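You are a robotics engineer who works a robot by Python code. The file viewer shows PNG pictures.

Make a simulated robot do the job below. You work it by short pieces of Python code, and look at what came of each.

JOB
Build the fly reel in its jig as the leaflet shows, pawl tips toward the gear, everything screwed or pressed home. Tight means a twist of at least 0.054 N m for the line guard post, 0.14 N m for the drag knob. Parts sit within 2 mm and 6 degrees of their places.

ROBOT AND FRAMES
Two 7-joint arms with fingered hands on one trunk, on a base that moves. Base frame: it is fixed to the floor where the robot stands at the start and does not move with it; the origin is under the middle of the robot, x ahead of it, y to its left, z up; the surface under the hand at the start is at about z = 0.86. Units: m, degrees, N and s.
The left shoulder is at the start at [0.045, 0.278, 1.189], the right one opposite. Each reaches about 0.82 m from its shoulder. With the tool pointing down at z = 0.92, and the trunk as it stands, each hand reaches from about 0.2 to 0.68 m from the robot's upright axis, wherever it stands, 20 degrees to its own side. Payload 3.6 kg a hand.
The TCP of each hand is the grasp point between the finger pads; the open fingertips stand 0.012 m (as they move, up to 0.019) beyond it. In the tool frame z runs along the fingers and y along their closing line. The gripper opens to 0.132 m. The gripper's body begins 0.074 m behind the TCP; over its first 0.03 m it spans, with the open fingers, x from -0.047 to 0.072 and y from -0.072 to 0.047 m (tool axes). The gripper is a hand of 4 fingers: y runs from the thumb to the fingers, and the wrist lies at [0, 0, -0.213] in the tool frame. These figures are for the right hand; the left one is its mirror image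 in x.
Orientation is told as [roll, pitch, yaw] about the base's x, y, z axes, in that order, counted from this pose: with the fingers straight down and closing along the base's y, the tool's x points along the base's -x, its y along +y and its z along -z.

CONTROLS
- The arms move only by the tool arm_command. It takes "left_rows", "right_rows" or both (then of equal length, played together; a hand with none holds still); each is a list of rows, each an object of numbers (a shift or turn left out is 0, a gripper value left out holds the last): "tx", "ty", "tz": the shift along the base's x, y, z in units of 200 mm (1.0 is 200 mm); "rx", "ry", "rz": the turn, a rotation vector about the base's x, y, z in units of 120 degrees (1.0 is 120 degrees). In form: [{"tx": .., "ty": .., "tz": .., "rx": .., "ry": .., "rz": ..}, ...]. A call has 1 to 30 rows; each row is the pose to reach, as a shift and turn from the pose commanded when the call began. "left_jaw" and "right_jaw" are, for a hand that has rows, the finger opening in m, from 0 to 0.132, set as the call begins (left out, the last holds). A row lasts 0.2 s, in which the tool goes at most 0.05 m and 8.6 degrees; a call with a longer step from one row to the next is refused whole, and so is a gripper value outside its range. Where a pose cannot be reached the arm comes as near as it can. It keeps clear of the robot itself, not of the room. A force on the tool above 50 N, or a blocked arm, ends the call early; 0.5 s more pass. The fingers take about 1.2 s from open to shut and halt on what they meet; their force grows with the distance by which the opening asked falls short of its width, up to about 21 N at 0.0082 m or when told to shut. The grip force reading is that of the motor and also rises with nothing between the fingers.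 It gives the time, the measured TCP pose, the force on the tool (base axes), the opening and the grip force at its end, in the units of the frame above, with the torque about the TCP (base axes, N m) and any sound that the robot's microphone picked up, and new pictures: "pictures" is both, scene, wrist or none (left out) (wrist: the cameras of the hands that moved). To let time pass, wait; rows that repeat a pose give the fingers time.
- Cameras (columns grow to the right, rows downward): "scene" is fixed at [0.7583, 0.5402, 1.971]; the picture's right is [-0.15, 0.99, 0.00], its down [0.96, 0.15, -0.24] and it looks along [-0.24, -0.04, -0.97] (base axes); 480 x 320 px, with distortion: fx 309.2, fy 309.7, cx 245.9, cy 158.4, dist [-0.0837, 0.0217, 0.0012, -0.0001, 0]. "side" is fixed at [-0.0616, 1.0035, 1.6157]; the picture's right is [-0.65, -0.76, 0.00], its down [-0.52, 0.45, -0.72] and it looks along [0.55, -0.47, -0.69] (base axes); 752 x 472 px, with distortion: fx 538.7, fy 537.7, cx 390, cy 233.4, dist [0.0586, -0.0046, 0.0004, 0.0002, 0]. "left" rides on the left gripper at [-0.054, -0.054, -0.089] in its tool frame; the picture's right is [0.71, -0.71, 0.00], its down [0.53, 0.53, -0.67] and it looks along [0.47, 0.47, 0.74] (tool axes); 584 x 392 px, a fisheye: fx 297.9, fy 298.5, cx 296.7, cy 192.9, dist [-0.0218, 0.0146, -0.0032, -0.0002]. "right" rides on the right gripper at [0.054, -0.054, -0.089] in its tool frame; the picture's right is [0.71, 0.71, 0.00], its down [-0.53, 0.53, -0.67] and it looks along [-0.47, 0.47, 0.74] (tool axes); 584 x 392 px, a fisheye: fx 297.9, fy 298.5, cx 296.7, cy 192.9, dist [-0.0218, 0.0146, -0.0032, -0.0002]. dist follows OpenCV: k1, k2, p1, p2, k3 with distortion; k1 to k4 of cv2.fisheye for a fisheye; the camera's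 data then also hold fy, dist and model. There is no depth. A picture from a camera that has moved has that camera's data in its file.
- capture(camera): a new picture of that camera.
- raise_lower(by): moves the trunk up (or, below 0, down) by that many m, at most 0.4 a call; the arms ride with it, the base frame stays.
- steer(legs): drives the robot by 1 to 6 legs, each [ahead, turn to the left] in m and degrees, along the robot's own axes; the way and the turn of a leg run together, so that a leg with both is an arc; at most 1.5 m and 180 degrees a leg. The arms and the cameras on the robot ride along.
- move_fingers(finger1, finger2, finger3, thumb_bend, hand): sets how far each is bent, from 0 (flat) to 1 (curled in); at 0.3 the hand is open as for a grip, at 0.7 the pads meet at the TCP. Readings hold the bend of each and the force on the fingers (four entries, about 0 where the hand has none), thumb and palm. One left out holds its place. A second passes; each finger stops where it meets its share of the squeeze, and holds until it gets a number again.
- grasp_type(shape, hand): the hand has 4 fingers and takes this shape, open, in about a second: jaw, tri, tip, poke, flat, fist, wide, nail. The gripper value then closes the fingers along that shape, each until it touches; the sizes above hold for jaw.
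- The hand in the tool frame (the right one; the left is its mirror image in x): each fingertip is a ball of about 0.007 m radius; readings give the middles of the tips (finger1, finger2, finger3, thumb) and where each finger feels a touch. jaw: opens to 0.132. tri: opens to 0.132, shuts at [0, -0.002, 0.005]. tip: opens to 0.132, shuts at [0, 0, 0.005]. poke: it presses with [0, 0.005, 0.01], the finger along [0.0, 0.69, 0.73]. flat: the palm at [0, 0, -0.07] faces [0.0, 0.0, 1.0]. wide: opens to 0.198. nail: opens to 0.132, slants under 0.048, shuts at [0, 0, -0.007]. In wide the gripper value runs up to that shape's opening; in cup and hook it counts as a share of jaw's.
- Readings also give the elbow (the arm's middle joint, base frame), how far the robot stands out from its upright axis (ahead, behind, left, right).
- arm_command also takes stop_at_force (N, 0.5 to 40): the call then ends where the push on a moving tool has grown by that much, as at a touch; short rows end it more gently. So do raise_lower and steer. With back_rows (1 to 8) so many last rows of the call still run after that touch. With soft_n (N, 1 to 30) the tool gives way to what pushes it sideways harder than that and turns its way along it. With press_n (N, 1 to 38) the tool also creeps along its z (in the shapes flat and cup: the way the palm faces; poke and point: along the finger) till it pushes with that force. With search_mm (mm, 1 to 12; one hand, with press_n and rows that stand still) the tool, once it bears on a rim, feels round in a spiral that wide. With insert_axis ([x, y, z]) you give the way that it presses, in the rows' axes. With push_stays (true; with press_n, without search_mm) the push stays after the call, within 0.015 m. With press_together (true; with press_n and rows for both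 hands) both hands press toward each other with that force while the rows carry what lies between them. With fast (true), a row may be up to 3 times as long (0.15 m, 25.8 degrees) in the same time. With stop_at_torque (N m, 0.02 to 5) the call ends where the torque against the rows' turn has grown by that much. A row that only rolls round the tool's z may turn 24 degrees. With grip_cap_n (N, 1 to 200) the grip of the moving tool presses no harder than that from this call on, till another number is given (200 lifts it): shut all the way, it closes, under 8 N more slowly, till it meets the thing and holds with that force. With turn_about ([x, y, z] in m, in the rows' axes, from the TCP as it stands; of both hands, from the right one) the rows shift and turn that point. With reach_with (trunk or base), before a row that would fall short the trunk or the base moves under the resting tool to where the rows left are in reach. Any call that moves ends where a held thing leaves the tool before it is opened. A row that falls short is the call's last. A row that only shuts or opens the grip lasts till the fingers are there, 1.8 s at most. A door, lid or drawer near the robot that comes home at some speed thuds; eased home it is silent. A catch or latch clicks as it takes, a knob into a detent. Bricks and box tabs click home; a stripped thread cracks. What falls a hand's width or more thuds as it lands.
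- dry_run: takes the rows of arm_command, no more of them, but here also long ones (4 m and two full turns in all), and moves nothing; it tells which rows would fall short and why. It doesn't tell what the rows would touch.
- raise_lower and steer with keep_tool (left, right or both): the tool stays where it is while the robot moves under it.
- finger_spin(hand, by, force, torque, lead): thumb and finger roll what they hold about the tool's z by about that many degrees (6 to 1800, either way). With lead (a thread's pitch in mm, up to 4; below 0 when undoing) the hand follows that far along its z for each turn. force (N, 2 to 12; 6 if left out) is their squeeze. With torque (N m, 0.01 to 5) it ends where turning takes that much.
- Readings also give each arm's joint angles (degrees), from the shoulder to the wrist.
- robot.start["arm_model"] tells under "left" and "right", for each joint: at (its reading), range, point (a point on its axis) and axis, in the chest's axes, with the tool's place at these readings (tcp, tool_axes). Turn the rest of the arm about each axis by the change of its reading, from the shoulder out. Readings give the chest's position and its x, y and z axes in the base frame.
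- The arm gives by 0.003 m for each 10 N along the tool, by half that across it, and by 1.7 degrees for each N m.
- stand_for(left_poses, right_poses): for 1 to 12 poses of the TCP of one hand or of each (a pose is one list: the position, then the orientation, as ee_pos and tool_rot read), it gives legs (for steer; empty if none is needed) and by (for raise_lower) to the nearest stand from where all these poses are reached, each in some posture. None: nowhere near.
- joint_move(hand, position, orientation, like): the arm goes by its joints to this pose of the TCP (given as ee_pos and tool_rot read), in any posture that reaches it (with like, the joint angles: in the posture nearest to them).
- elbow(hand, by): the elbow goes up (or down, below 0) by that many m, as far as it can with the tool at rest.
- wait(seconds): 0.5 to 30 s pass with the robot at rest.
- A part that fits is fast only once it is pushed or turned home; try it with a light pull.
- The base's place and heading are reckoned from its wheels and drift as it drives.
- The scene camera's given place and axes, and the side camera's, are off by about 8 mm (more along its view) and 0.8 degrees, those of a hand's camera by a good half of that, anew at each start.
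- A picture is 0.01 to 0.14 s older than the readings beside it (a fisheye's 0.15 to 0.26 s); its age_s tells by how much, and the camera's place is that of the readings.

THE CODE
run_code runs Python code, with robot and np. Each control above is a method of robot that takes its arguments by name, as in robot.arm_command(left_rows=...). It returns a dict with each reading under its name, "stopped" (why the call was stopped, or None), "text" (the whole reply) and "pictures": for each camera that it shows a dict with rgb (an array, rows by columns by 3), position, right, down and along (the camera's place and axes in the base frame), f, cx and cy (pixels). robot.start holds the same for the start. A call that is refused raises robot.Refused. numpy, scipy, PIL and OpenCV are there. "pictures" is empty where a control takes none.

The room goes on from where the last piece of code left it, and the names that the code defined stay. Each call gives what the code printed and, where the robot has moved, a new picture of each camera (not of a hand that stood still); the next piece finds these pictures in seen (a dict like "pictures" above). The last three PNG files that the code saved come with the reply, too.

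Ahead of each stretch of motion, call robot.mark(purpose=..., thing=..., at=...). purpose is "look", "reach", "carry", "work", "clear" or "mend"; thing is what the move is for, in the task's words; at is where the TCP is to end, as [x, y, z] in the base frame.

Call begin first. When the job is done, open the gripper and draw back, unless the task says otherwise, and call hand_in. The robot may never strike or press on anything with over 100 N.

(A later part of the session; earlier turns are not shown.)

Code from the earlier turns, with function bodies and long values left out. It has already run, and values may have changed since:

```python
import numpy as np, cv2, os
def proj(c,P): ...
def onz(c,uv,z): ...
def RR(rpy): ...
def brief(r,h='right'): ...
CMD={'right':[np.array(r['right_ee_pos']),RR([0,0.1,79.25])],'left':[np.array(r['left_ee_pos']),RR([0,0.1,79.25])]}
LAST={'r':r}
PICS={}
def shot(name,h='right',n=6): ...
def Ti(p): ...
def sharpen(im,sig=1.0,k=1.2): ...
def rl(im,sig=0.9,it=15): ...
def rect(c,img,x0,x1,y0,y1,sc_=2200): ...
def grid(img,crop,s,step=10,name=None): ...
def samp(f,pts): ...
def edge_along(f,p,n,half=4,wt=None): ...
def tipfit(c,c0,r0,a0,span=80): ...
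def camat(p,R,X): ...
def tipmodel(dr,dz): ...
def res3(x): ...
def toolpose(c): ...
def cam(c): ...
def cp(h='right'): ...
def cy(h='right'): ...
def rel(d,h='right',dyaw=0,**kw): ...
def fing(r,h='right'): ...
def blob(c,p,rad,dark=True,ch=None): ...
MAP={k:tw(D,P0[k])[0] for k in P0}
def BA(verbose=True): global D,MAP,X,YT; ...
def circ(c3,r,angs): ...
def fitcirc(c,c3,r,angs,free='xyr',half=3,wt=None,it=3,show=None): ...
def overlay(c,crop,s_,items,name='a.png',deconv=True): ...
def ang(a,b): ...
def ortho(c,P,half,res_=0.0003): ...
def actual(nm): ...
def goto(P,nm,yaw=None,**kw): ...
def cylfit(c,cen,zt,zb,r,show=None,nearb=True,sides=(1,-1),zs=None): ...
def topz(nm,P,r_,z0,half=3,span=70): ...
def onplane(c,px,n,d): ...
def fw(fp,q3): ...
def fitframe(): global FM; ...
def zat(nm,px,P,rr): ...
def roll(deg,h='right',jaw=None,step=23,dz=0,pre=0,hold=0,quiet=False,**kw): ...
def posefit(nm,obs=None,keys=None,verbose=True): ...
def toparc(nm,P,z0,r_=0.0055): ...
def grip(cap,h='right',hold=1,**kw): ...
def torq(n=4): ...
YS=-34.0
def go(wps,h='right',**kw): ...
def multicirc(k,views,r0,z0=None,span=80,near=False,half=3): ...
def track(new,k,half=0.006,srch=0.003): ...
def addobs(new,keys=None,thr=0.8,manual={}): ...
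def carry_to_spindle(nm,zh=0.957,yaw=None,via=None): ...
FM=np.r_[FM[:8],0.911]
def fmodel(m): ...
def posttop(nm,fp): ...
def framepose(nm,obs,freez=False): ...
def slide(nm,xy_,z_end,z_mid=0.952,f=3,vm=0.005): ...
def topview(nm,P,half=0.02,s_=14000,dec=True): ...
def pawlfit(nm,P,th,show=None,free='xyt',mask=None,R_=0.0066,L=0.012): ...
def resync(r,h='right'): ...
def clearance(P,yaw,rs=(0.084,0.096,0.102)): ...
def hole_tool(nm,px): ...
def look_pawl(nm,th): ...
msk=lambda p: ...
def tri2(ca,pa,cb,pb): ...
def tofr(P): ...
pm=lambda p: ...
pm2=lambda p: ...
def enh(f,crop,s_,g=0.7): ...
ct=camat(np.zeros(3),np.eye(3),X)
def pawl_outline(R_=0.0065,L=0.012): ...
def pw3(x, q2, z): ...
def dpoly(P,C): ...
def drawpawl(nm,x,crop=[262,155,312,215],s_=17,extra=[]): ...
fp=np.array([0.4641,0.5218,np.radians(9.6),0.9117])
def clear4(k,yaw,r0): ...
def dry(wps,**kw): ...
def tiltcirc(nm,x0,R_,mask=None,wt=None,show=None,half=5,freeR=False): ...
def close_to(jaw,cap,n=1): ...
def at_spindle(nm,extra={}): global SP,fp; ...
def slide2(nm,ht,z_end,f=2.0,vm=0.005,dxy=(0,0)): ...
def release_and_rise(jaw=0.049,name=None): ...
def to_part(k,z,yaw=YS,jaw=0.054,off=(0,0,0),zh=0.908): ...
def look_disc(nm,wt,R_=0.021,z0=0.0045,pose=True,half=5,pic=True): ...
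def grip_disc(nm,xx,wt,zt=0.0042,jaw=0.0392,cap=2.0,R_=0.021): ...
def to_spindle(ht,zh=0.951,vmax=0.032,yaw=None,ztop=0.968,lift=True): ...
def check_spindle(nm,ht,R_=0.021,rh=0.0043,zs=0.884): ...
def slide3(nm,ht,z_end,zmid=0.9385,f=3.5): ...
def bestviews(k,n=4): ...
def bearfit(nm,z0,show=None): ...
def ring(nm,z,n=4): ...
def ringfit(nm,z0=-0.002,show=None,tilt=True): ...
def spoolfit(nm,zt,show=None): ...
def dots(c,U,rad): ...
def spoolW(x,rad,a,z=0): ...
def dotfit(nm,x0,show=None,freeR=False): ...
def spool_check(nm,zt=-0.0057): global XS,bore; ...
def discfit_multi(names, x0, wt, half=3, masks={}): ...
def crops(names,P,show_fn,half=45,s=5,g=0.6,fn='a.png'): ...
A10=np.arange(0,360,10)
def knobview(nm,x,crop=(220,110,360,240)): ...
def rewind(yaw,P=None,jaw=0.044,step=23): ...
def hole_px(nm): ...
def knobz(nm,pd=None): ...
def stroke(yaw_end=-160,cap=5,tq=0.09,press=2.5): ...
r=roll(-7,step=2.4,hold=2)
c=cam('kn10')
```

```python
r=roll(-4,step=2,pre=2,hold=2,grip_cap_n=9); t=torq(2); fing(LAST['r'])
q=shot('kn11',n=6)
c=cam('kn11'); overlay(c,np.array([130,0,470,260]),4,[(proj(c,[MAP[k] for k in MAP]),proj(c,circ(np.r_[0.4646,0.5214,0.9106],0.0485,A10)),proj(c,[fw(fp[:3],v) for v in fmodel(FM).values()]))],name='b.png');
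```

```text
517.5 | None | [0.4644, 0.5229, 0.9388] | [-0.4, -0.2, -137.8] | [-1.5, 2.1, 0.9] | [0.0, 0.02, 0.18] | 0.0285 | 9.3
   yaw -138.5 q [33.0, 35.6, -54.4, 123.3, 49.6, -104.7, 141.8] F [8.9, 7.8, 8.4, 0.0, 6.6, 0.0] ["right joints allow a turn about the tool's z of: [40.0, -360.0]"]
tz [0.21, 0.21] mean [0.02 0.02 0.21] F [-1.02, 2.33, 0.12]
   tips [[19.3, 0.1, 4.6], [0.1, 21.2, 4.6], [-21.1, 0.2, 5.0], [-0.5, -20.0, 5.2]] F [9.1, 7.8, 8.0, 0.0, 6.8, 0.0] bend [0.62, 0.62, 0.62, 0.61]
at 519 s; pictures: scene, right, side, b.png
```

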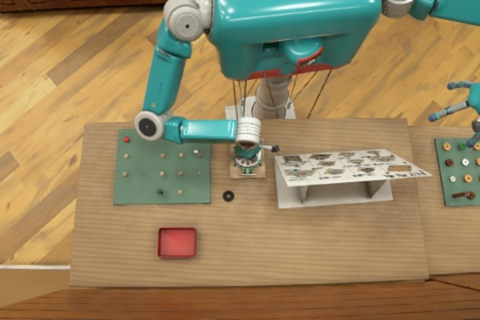

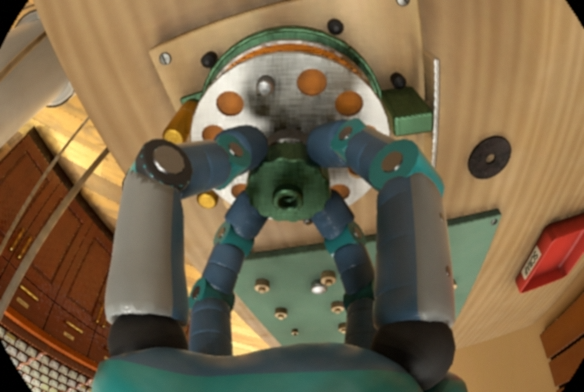

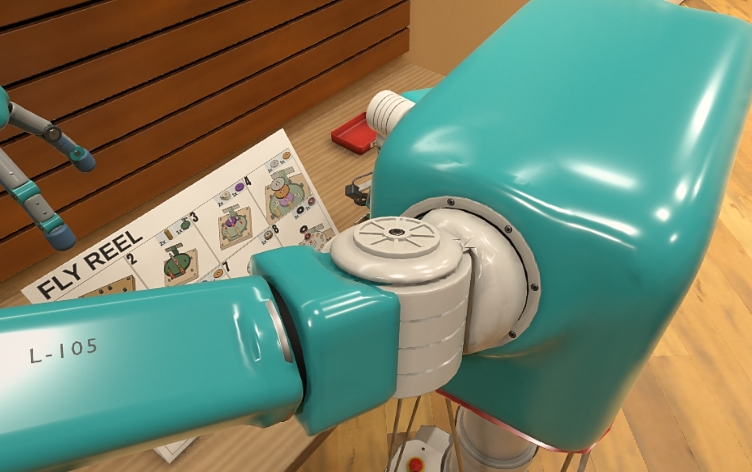

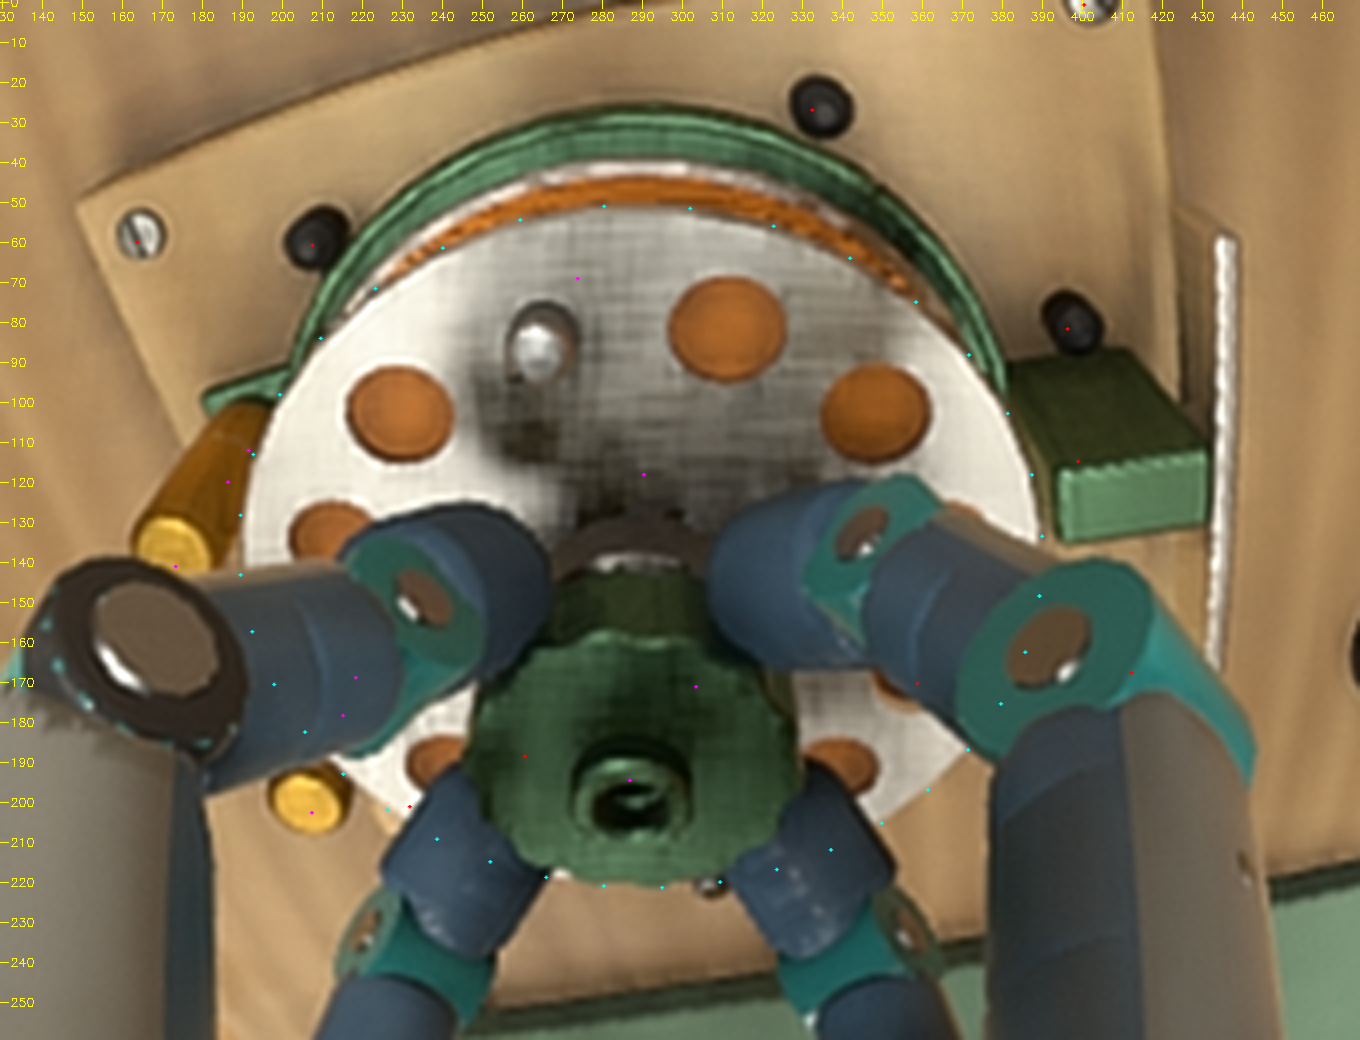

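```python
print(FM, fmodel(FM))
posefit('kn11',keys=['jscrNL','pinNL','pinFL','pinS2','blackw','matscrew_FL','matscrew_NL','peg3','peg4','weight'])
posefit('kn9',keys=['jscrNL','jscrFL','pinNL','pinFL','pinS2','blackw','matscrew_FL','matscrew_NL','peg3','peg4','weight'])
overlay(cam('kn11'),np.array([140,90,250,220]),8,[(proj(cam('kn11'),[fw(fp[:3],v) for v in fmodel(FM).values()]),)]);
```

```text
[0.0525 0.021  0.8903 0.8808 0.0331 0.8841 0.9407 0.8764 0.9117] {'studR': (np.float64(-0.052500802635129316), np.float64(-0.021025409263168978), np.float64(0.8903003292937103)), 'studL': (np.float64(-0.052500802635129316), np.float64(0.021025409263168978), np.float64(0.8903003292937103)), 'bossR': (np.float64(-0.052500802635129316), np.float64(-0.021025409263168978), np.float64(0.8807905052538979)), 'bossL': (np.float64(-0.052500802635129316), np.float64(0.021025409263168978), np.float64(0.8807905052538979)), 'ppR': (0, np.float64(-0.03309113964669312), np.float64(0.8840989766864935)), 'ppL': (0, np.float64(0.03309113964669312), np.float64(0.8840989766864935)), 'spin': (0, 0, np.float64(0.9407322143852493)), 'spinb': (0, 0, np.float64(0.8763530153176008)), 'postR': (np.float64(-0.052500802635129316), np.float64(-0.021025409263168978), np.float64(0.9117)), 'postL': (np.float64(-0.052500802635129316), np.float64(0.021025409263168978), np.float64(0.9117))}
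kn11 pose [0.4645 0.5222 0.9387] [  -0.4    -0.23 -137.93] dp [-0.4 -1.1  0.2] n 5 err {'jscrNL': 0.5, 'pinNL': 0.4, 'blackw': 0.3, 'matscrew_FL': 0.1, 'weight': 0.8}
kn9 pose [0.4646 0.5211 0.9386] [  -0.27   -0.17 -127.62] dp [-0.  -0.9  0.2] n 5 err {'jscrNL': 0.7, 'pinNL': 0.5, 'blackw': 0.3, 'matscrew_FL': 0.4, 'weight': 0.9}
at 519 s; pictures: a.png
```

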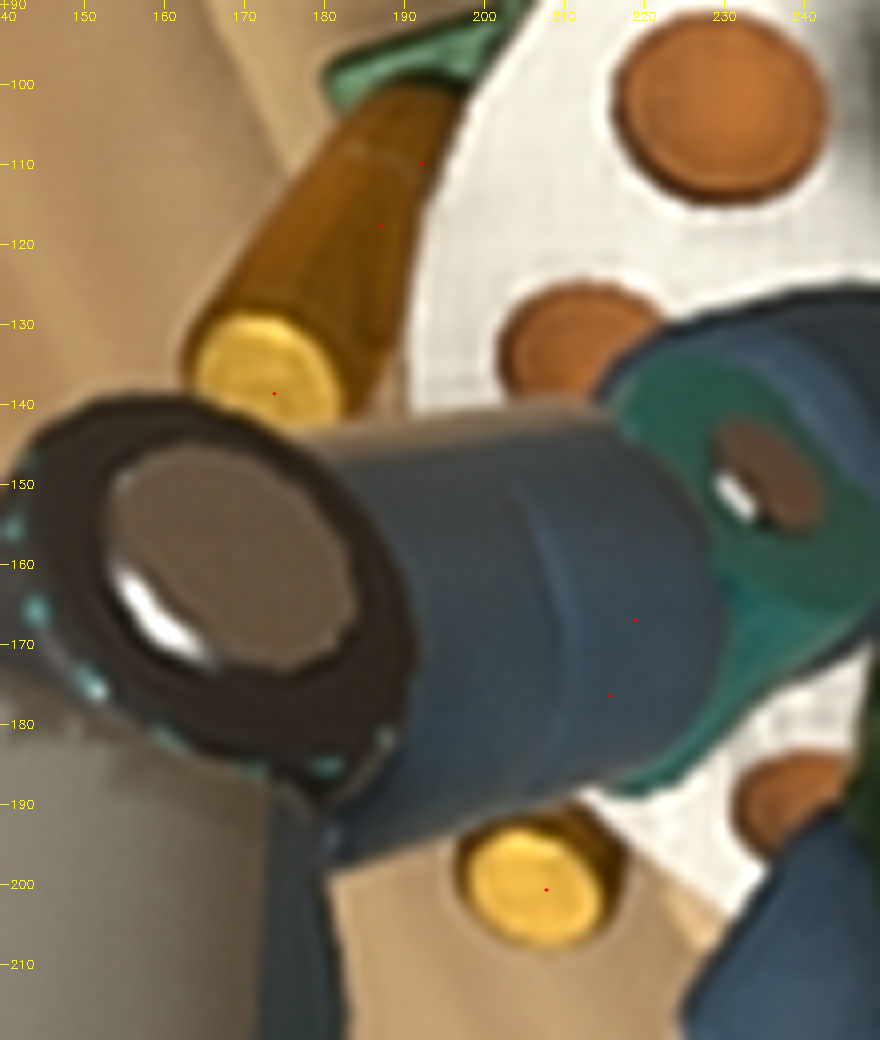

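```python
c=cam('kn11')
print(onz(c,(173.0,137.6),0.9117),onz(c,(206.3,200.2),0.9117))
x=framepose('kn11',{'postL':np.array((173.0,137.6)),'postR':np.array((206.3,200.2))})
show=[]; xs=dotfit('kn11',np.r_[0.4640,0.5214,0.9106,0,0,np.radians(-79.5)],show); knobz('kn11')
# frame rim
for z in (0.879,0.881):
    print(z,fitcirc(c,np.r_[0.464,0.5214,z],0.055,np.arange(50,135,4),'xyr',half=4))
overlay(c,np.array([130,0,470,260]),4,show);
```

```text
[0.4089 0.5332 0.9117] [0.4159 0.4917 0.9117]
frame [0.4642 0.5212] 9.63 postz 0.9117 [-0.   0.1  0.  -0.1]
 spool [0.4647 0.52   0.9096] tilt [ 2.28 -1.47] pin dir -77.4 n 4 res 0.18
 spool [0.4641 0.5197 0.9095] tilt [0.79 0.92] pin dir -78.7 n 3 res 0.06
kn11 px [287. 201.] boss over spool face 34.52 side 0.15
0.879 (array([0.4647, 0.5242, 0.879 , 0.05  ]), np.float64(0.09176726346979351))
0.881 (array([0.4648, 0.5253, 0.881 , 0.0493]), np.float64(0.1052918338139199))
at 519 s; pictures: a.png
```

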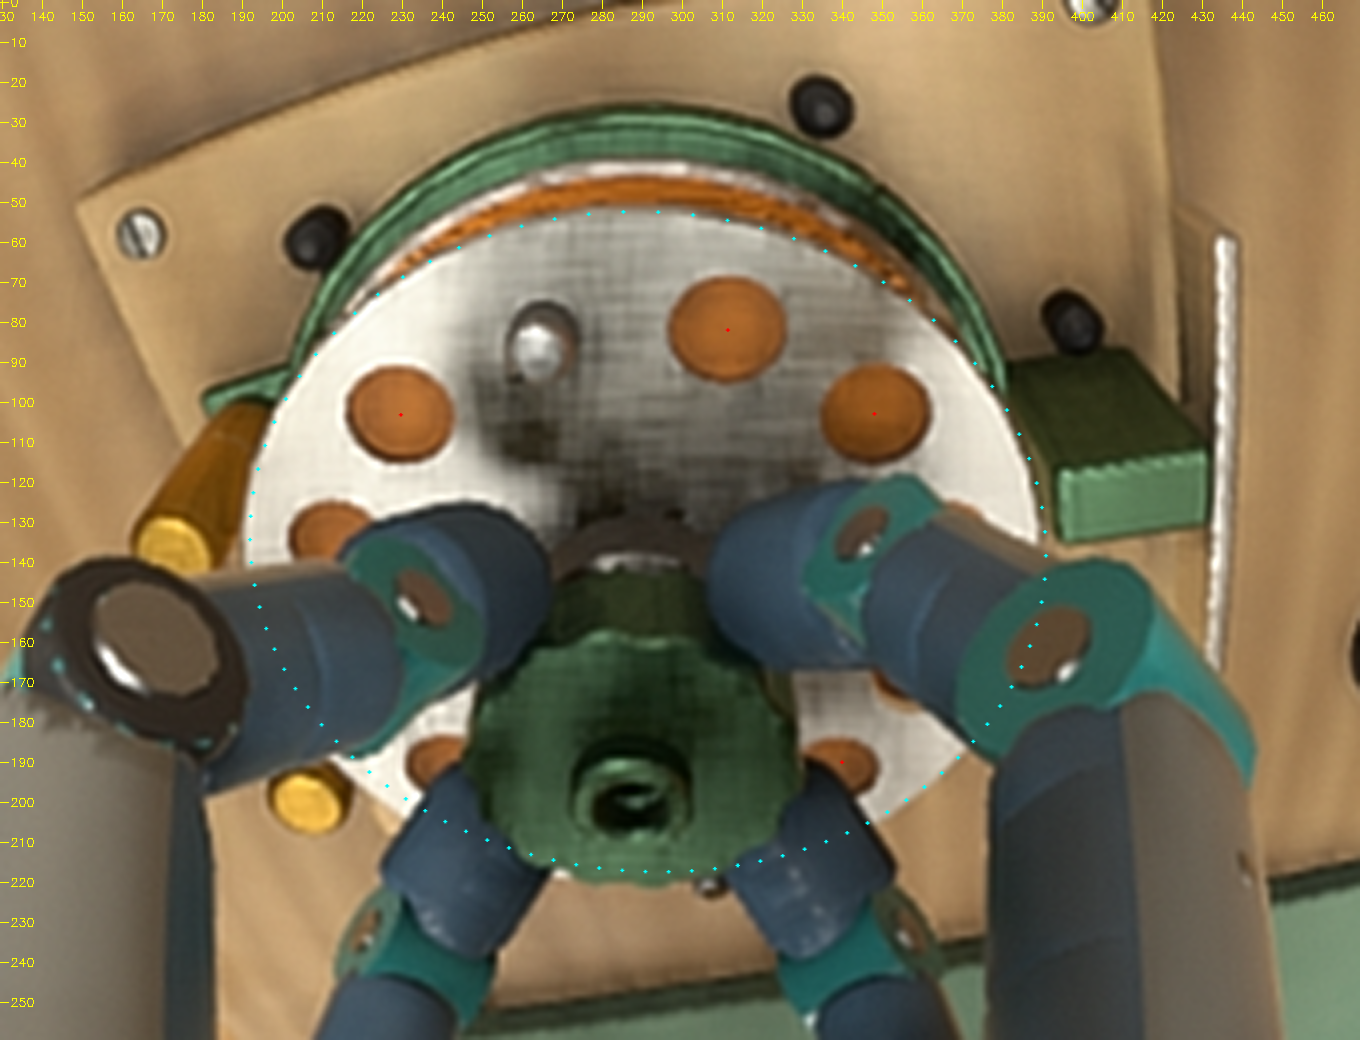

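```python
r=roll(3.0,step=1.5,hold=2); 
q=shot('kn12',n=6); posefit('kn12',keys=['jscrNL','pinNL','pinFL','pinS2','blackw','matscrew_FL','matscrew_NL','peg3','peg4','weight'])
c=cam('kn12'); overlay(c,np.array([140,90,250,220]),8,[(proj(c,[fw([0.4648,0.5214,np.radians(11)],v) for v in fmodel(FM).values()]),)]);
print(posttop('kn12',x[:3]))
```

```text
519.9 | None | [0.4647, 0.5226, 0.9384] | [-0.4, -0.2, -135.4] | [-1.8, 1.7, 1.0] | [0.04, -0.03, 0.03] | 0.0288 | 8.8
   yaw -135.5 q [33.3, 35.9, -54.7, 123.2, 50.0, -104.1, 139.5] F [8.9, 7.7, 8.4, 0.1, 6.9, 0.0] ["right joints allow a turn about the tool's z of: [40.0, -360.0]"]
kn12 pose [0.4646 0.5221 0.9384] [  -0.47   -0.3  -135.38] dp [-0.1 -0.7 -0.2] n 5 err {'jscrNL': 0.3, 'pinNL': 0.4, 'blackw': 0.2, 'matscrew_FL': 0.4, 'weight': 0.7}
{'postR': (np.float64(203.73929214332904), np.float64(199.03271513106677)), 'postL': (np.float64(172.72721681600973), np.float64(134.81602596658658))}
at 520 s; pictures: scene, side, a.png
```

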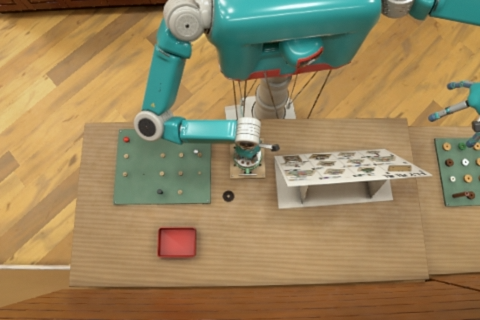

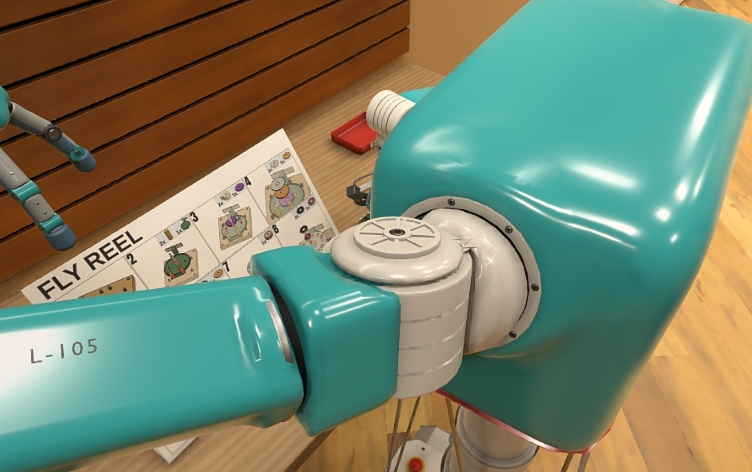

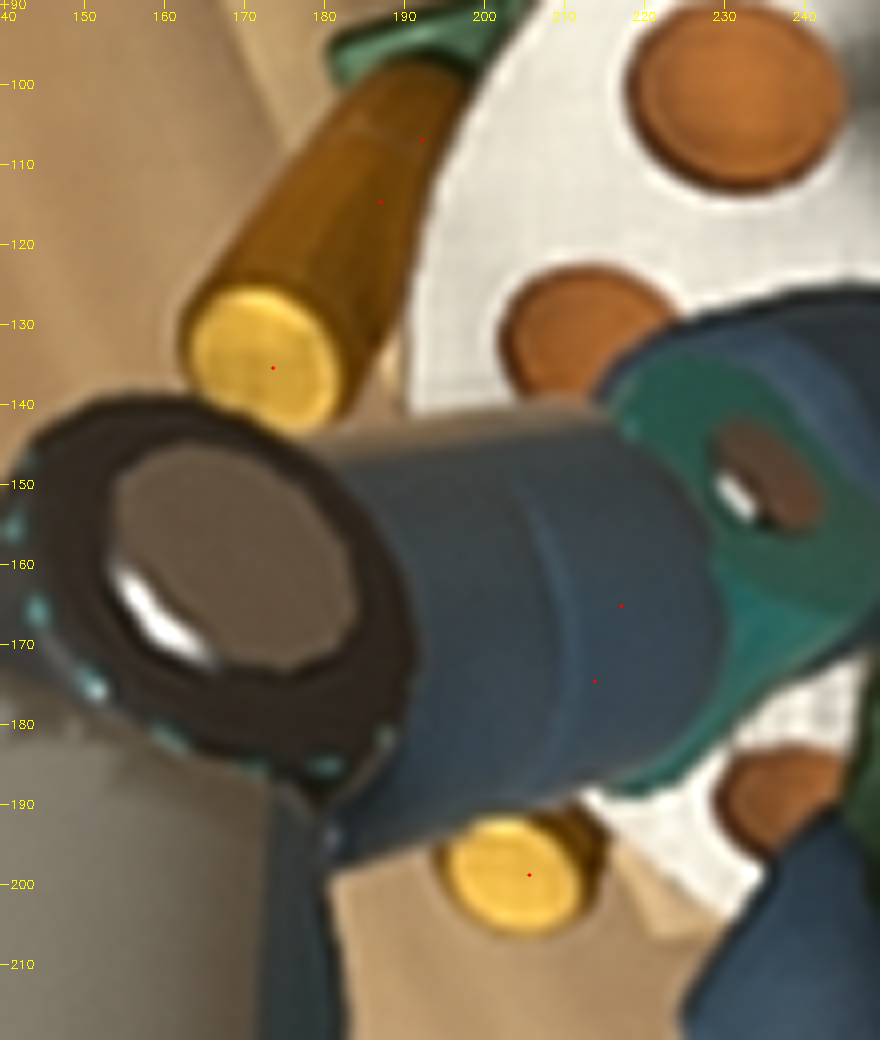

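```python
x=framepose('kn12',posttop('kn12',x[:3])); fp=np.r_[x[:3],0.9117]; SP=fp[:2].copy()
for k in ['cap','weight','handle']:
    bv=bestviews(k); print(k,[(round(float(a),3),b,np.round(c).tolist()) for a,b,c in bv[:12]])
C_=MAP['cap'][:2]
crops(['postA3','bl1','beA1','beB1','beB4','postA2'],np.r_[C_,0.874],lambda:[(circ(np.r_[C_,0.870],0.0103,A10),(0,0,255)),(circ(np.r_[C_,0.8762],0.0103,A10),(0,255,255))],half=35,s=6,g=0.8)
W_=MAP['weight'][:2]
crops(['pwA3','pwA7','stA1','pwA2','gear2','ckA1'],np.r_[W_,0.874],lambda:[(circ(np.r_[W_,0.870],0.007,A10),(255,0,0)),(circ(np.r_[W_,0.8776],0.007,A10),(0,255,255))],half=35,s=6,g=0.8,fn='b.png')
H_=MAP['handle'][:2]
crops(['pwB1','postB2','sg1','sg4','kn5','stB1'],np.r_[H_,0.884],lambda:[(circ(np.r_[H_,0.870],0.005,A10),(255,0,0)),(circ(np.r_[H_,0.8972],0.008,A10),(0,255,255))],half=42,s=5,g=0.5,fn='c.png')
```

```text
frame [0.4642 0.5207] 10.01 postz 0.9117 [-0.  -0.4  0.   0.2]
cap [(0.131, 'postA3', [138.0, 83.0]), (0.131, 'postA2', [138.0, 86.0]), (0.166, 'postA1', [174.0, 55.0]), (0.169, 'beA1', [83.0, 208.0])]
weight [(0.109, 'pwA3', [389.0, 110.0]), (0.117, 'pwA6', [366.0, 78.0]), (0.123, 'pwA2', [377.0, 94.0]), (0.128, 'gear2', [418.0, 154.0]), (0.134, 'pwA7', [396.0, 189.0]), (0.134, 'pwA1', [370.0, 80.0]), (0.139, 'pwA5', [362.0, 71.0]), (0.159, 'gear1', [393.0, 107.0]), (0.165, 'stA1', [265.0, 256.0]), (0.167, 'ckB1', [532.0, 160.0]), (0.17, 'ckA2', [385.0, 255.0]), (0.172, 'ckA3', [384.0, 252.0])]
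handle [(0.118, 'kn1', [408.0, 212.0]), (0.147, 'pwB1', [514.0, 186.0]), (0.165, 'sg1', [291.0, 296.0]), (0.18, 'stB1', [172.0, 295.0]), (0.181, 'postB2', [408.0, 275.0]), (0.2, 'pwA1', [26.0, 163.0]), (0.201, 'postB1', [395.0, 231.0]), (0.202, 'pwA6', [31.0, 207.0]), (0.211, 'ckC1', [503.0, 283.0]), (0.253, 'gear1', [210.0, 290.0]), (0.263, 'bl1', [459.0, 323.0]), (0.316, 'postA1', [234.0, 314.0])]
at 520 s; pictures: a.png, b.png, c.png
```

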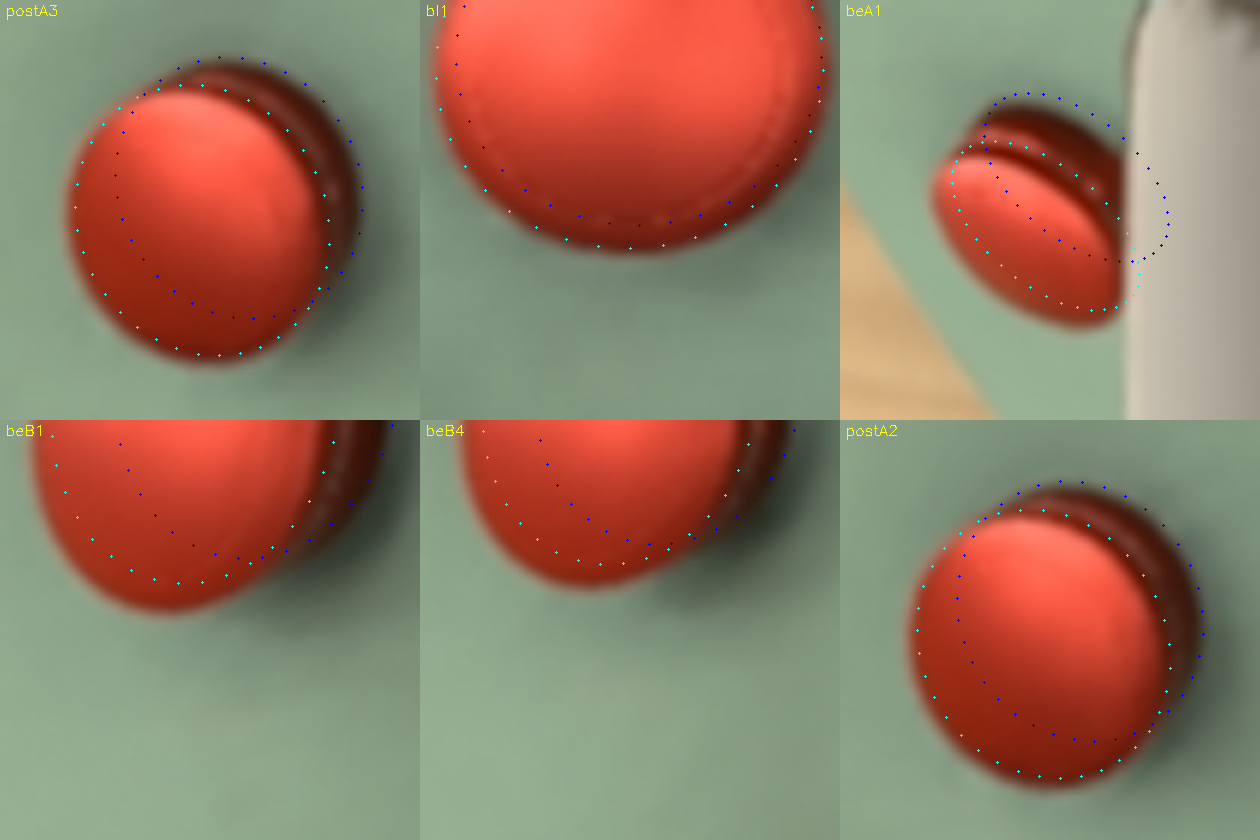

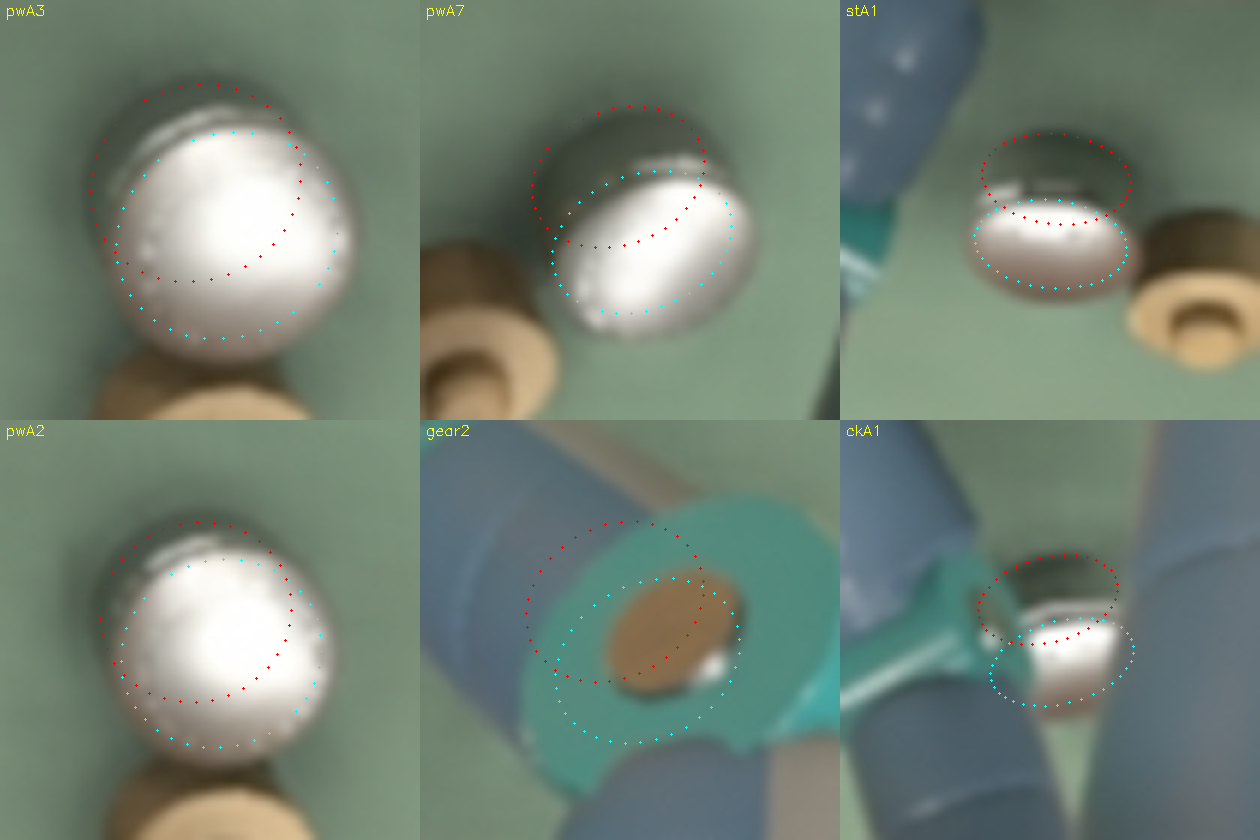

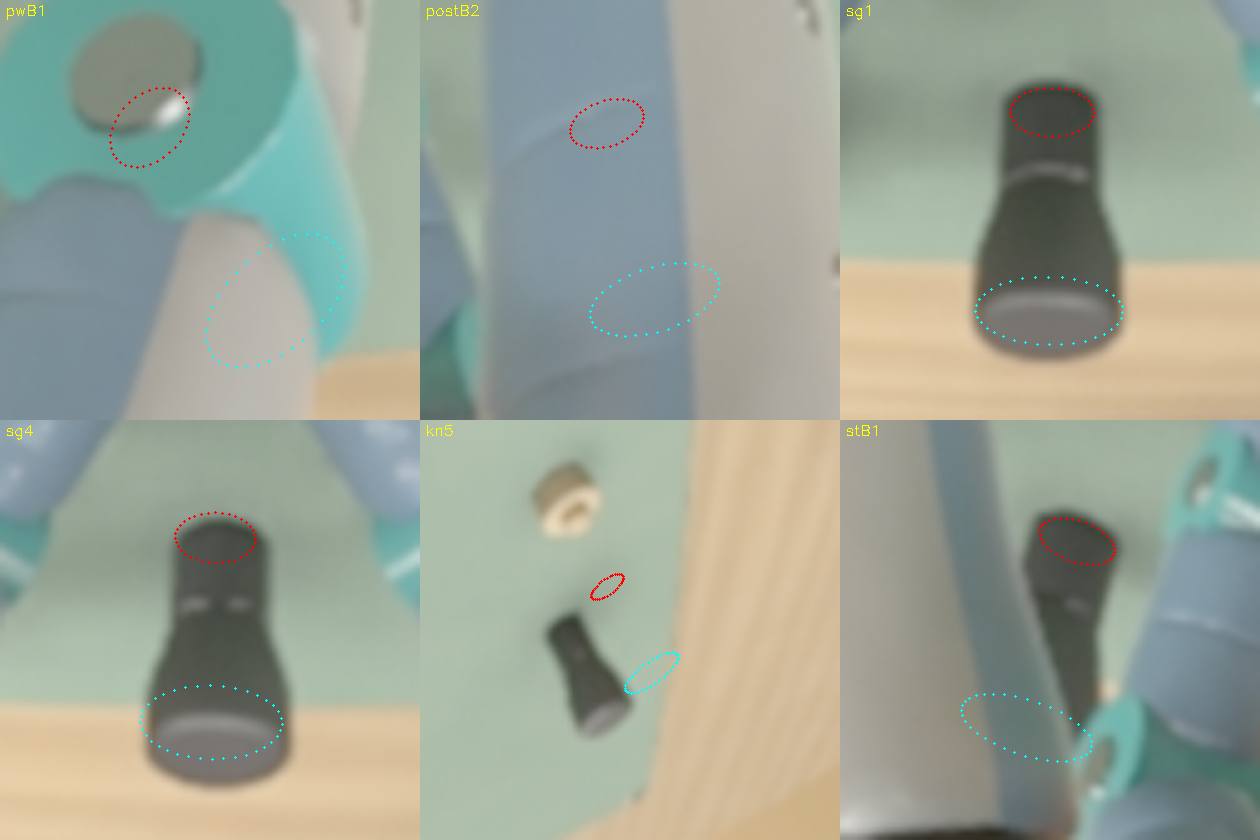

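```python
release_and_rise(jaw=0.048)
THING='cap'
P=np.r_[MAP['cap'][:2],0.8750]
robot.mark(purpose='reach',thing='red cap',at=[float(v) for v in P])
p0=cp(); y0=cy(); u=(P-p0)*[1,1,0]; L=np.linalg.norm(u); u/=L
W=[(np.r_[p0[:2],0.952],y0),(np.r_[p0[:2],0.964],y0+4),([0.470,0.48,0.974],y0+18),([0.478,0.38,0.968],-88),([0.478,0.25,0.955],-58),(np.r_[(P-u*0.04)[:2],0.932],-37),(np.r_[P[:2],0.92],YS)]
go(W,quiet=True,grip_cap_n=200)
r=robot.grasp_type(shape='nail',hand='right'); LAST['r']=r
r=go([(np.r_[P[:2],0.90],YS),(np.r_[P[:2],0.888],YS),(P,YS)],jaw=0.031,vmax=0.008,hold=2); fing(r)
q=shot('cp1',n=6); posefit('cp1')
def capview(nm,x,R_=0.0103,h=0.0065,crop=(220,120,360,250),name='a.png',g=None):
    overlay(cam(nm),np.array(crop),7,[(proj(ct,circ(x,R_,A10)),proj(ct,circ(x-[0,0,h],R_,A10)))],name=name)
p,R=PICS['cp1']['pose']; xc=R.T@(np.r_[MAP['cap'][:2],0.870]-p); print(xc*1000); capview('cp1',xc)
```

```text
521.2 | None | [0.4653, 0.5209, 0.9379] | [-0.4, -0.2, -135.5] | [-0.5, -0.1, 0.1] | [0.0, -0.01, -0.01] | 0.0479 | 0.1
   tips [[29.8, -0.4, 4.4], [-0.8, 30.5, 4.5], [-30.6, 0.4, 5.4], [0.4, -31.3, 5.3]] F [0.1, 0.0, 0.0, 0.0, 0.0, 0.1] bend [0.56, 0.56, 0.56, 0.56]
528.4 | None | [0.4791, 0.0629, 0.8765] | [-0.3, 0.1, -33.7] | [-0.4, -0.7, 1.0] | [-0.04, -0.01, -0.01] | 0.0314 | 0.0
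   meas-cmd mm [ 1.  -1.6  1.5] elbow [0.3537, 0.0244, 1.3515] q [8.8, 102.5, -71.2, 105.7, 86.4, -26.9, -26.8]
    ["right joints allow a turn about the tool's z of: [190.0, -140.0]"]
   tips [[91.5, 0.0, -5.4], [0.7, 19.2, -8.6], [-95.0, 0.2, -8.1], [0.3, -22.4, -6.8]] F [0.1, 0.0, 0.0, 0.0, 0.0, 0.0] bend [0.09, 0.69, 0.06, 0.53]
cp1 pose [0.4783 0.063  0.8761] [ -0.24   0.07 -33.85] dp [ 0.2 -0.1  0.1] n 1 err {'matscrew_FL': 0.1}
[1.0394 1.1023 6.1067]
at 528 s; pictures: scene, right, side, a.png
```

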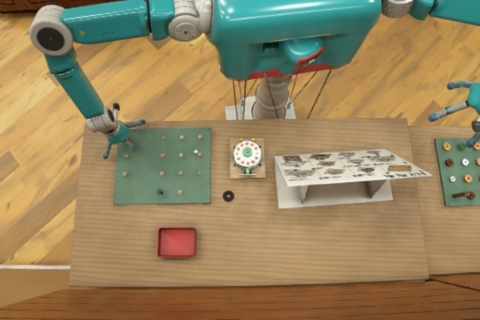

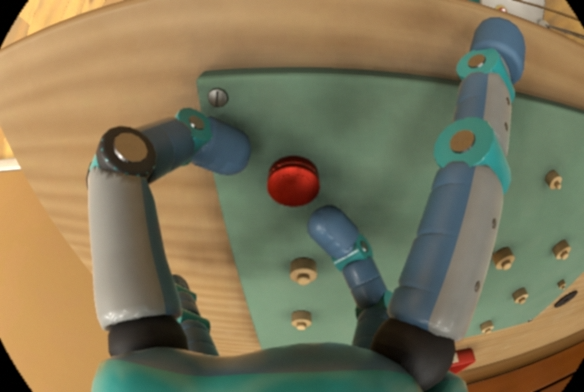

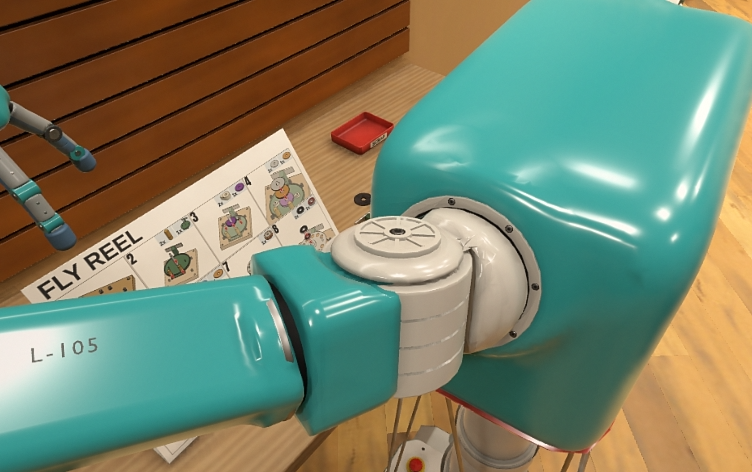

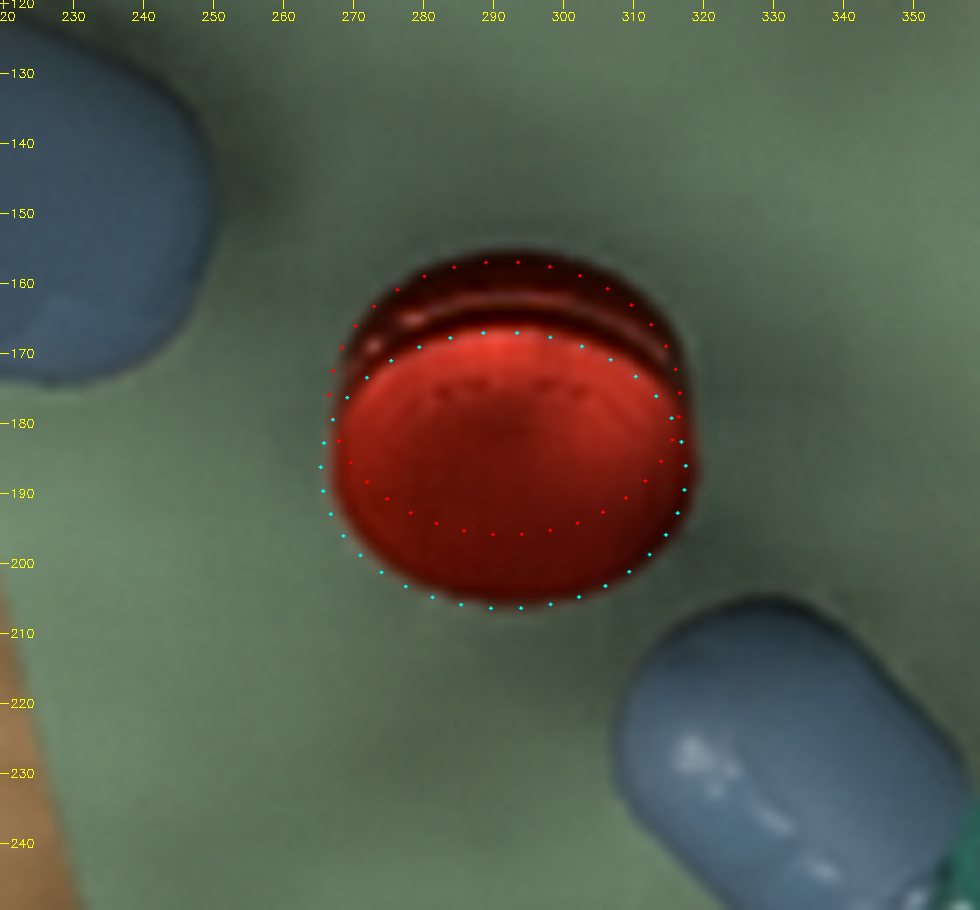

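```python
d=RR([0,0,cy()])@np.array([0.0015,0.0003,0])
r=go([(cp()+d+[0,0,-0.0038],cy())],vmax=0.003,hold=1)
c1=cp()
r=robot.arm_command(right_rows=[dict(tx=0.0)]*3,press_n=3); LAST['r']=r; CMD['right'][0][2]=r['right_ee_pos'][2]; brief(r); fing(r)
q=shot('cp2',n=6); capview('cp2',np.array([0,0,0.0002]))
```

```text
529.4 | None | [0.4778, 0.0632, 0.8729] | [-0.3, 0.1, -33.7] | [-0.5, -0.3, -0.5] | [-0.02, -0.01, -0.01] | 0.0317 | 0.0
   meas-cmd mm [ 0.8 -2.4  1.7] elbow [0.3536, 0.0252, 1.3462] q [8.6, 101.8, -71.3, 105.5, 85.3, -26.7, -25.9]
    ["right joints allow a turn about the tool's z of: [190.0, -140.0]"]
530.3 | None | [0.4781, 0.0643, 0.8701] | [-0.3, 0.0, -33.7] | [-0.6, -0.1, 0.1] | [0.01, -0.02, -0.02] | 0.0317 | 0.2
   tips [[93.4, -0.5, -7.3], [-0.1, 22.2, -7.7], [-95.0, 0.2, -8.1], [-0.1, -22.3, -7.3]] F [0.0, 0.0, 0.1, 0.1, 0.0, 0.1] bend [0.07, 0.66, 0.06, 0.54]
at 530 s; pictures: scene, right, side, a.png
```

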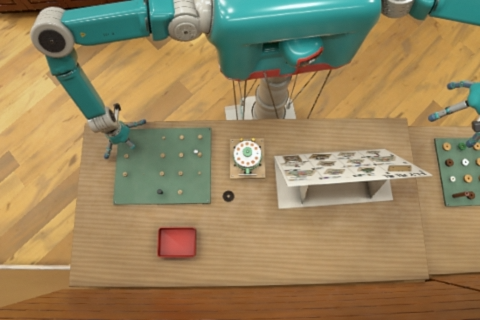

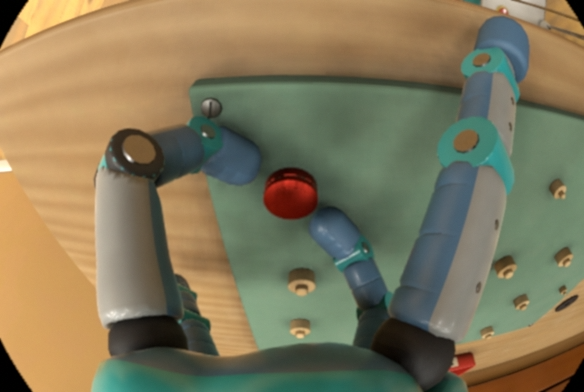

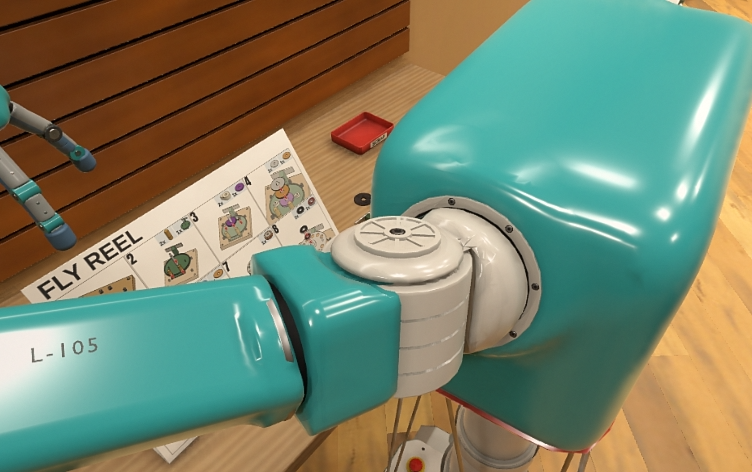

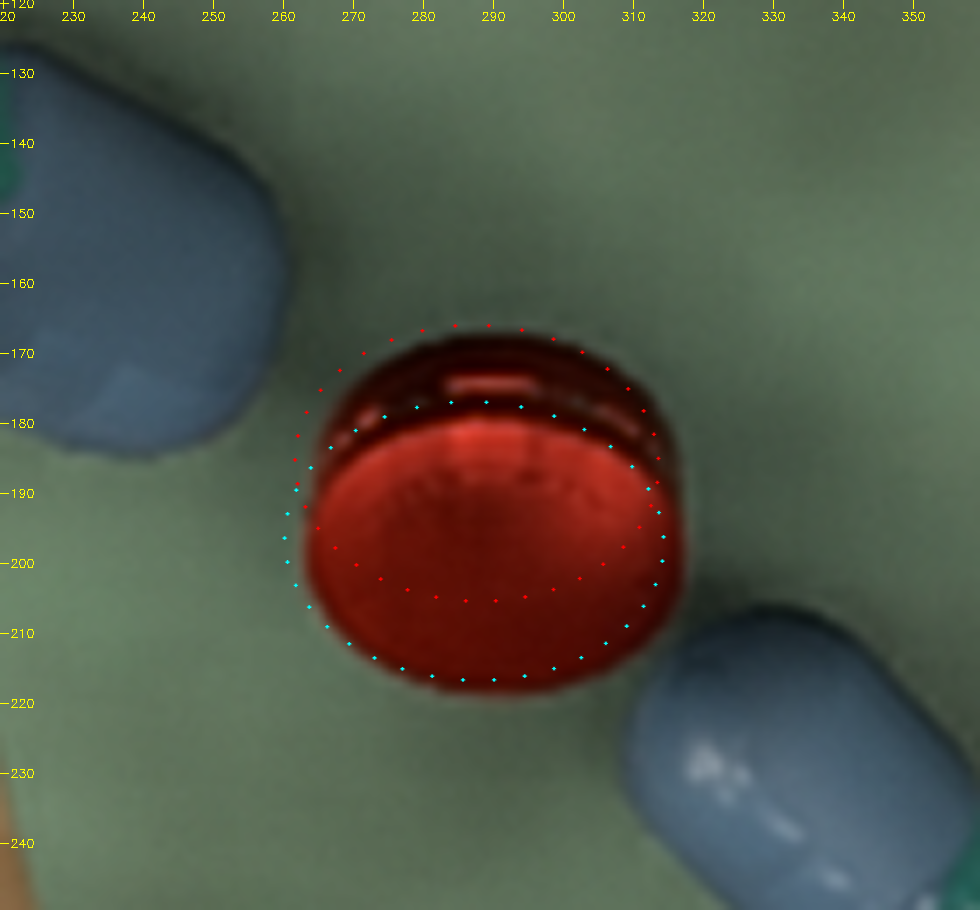

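```python
d=RR([0,0,cy()])@np.array([0.0003,0.0005,0]); row=dict(tx=float(d[0]/0.2),ty=float(d[1]/0.2))
r=robot.arm_command(right_rows=[row]*3,press_n=3); LAST['r']=r; CMD['right'][0]=cp()+d; CMD['right'][0][2]=r['right_ee_pos'][2]; brief(r); fing(r)
if r['right_contact_force'][2]>1.2:
    r=robot.arm_command(right_rows=[dict(tx=0.0)]*2,press_n=3,right_jaw=0.0,grip_cap_n=4.5); LAST['r']=r; CMD['right'][0][2]=r['right_ee_pos'][2]; brief(r); fing(r); print(r.get('right_touch'))
q=shot('cp3',n=6); capview('cp3',np.array([0,0,0.0]))
```

```text
531.2 | None | [0.4779, 0.0636, 0.8704] | [-0.3, 0.0, -33.7] | [-0.1, 1.1, 2.2] | [0.01, 0.04, 0.0] | 0.0314 | 0.1
   tips [[93.4, -0.5, -7.3], [-0.1, 22.2, -7.7], [-95.0, 0.2, -8.1], [-0.1, -22.3, -7.3]] F [0.0, 1.2, 0.0, 0.0, 1.0, 0.0] bend [0.07, 0.66, 0.06, 0.54]
532.1 | None | [0.4774, 0.0638, 0.8705] | [-0.3, 0.0, -33.7] | [0.5, 0.4, 4.6] | [0.02, 0.0, 0.01] | 0.0189 | 4.7
   tips [[93.4, -0.5, -7.3], [0.0, 16.0, -6.2], [-95.0, 0.2, -8.1], [-0.6, -15.5, -6.8]] F [0.1, 3.8, 0.0, 0.0, 3.0, 0.0] bend [0.07, 0.71, 0.06, 0.58]
[None, [-0.0003, 0.0129, -0.0023], None, [-0.0006, -0.0127, -0.0034]]
at 532 s; pictures: scene, right, side, a.png
```

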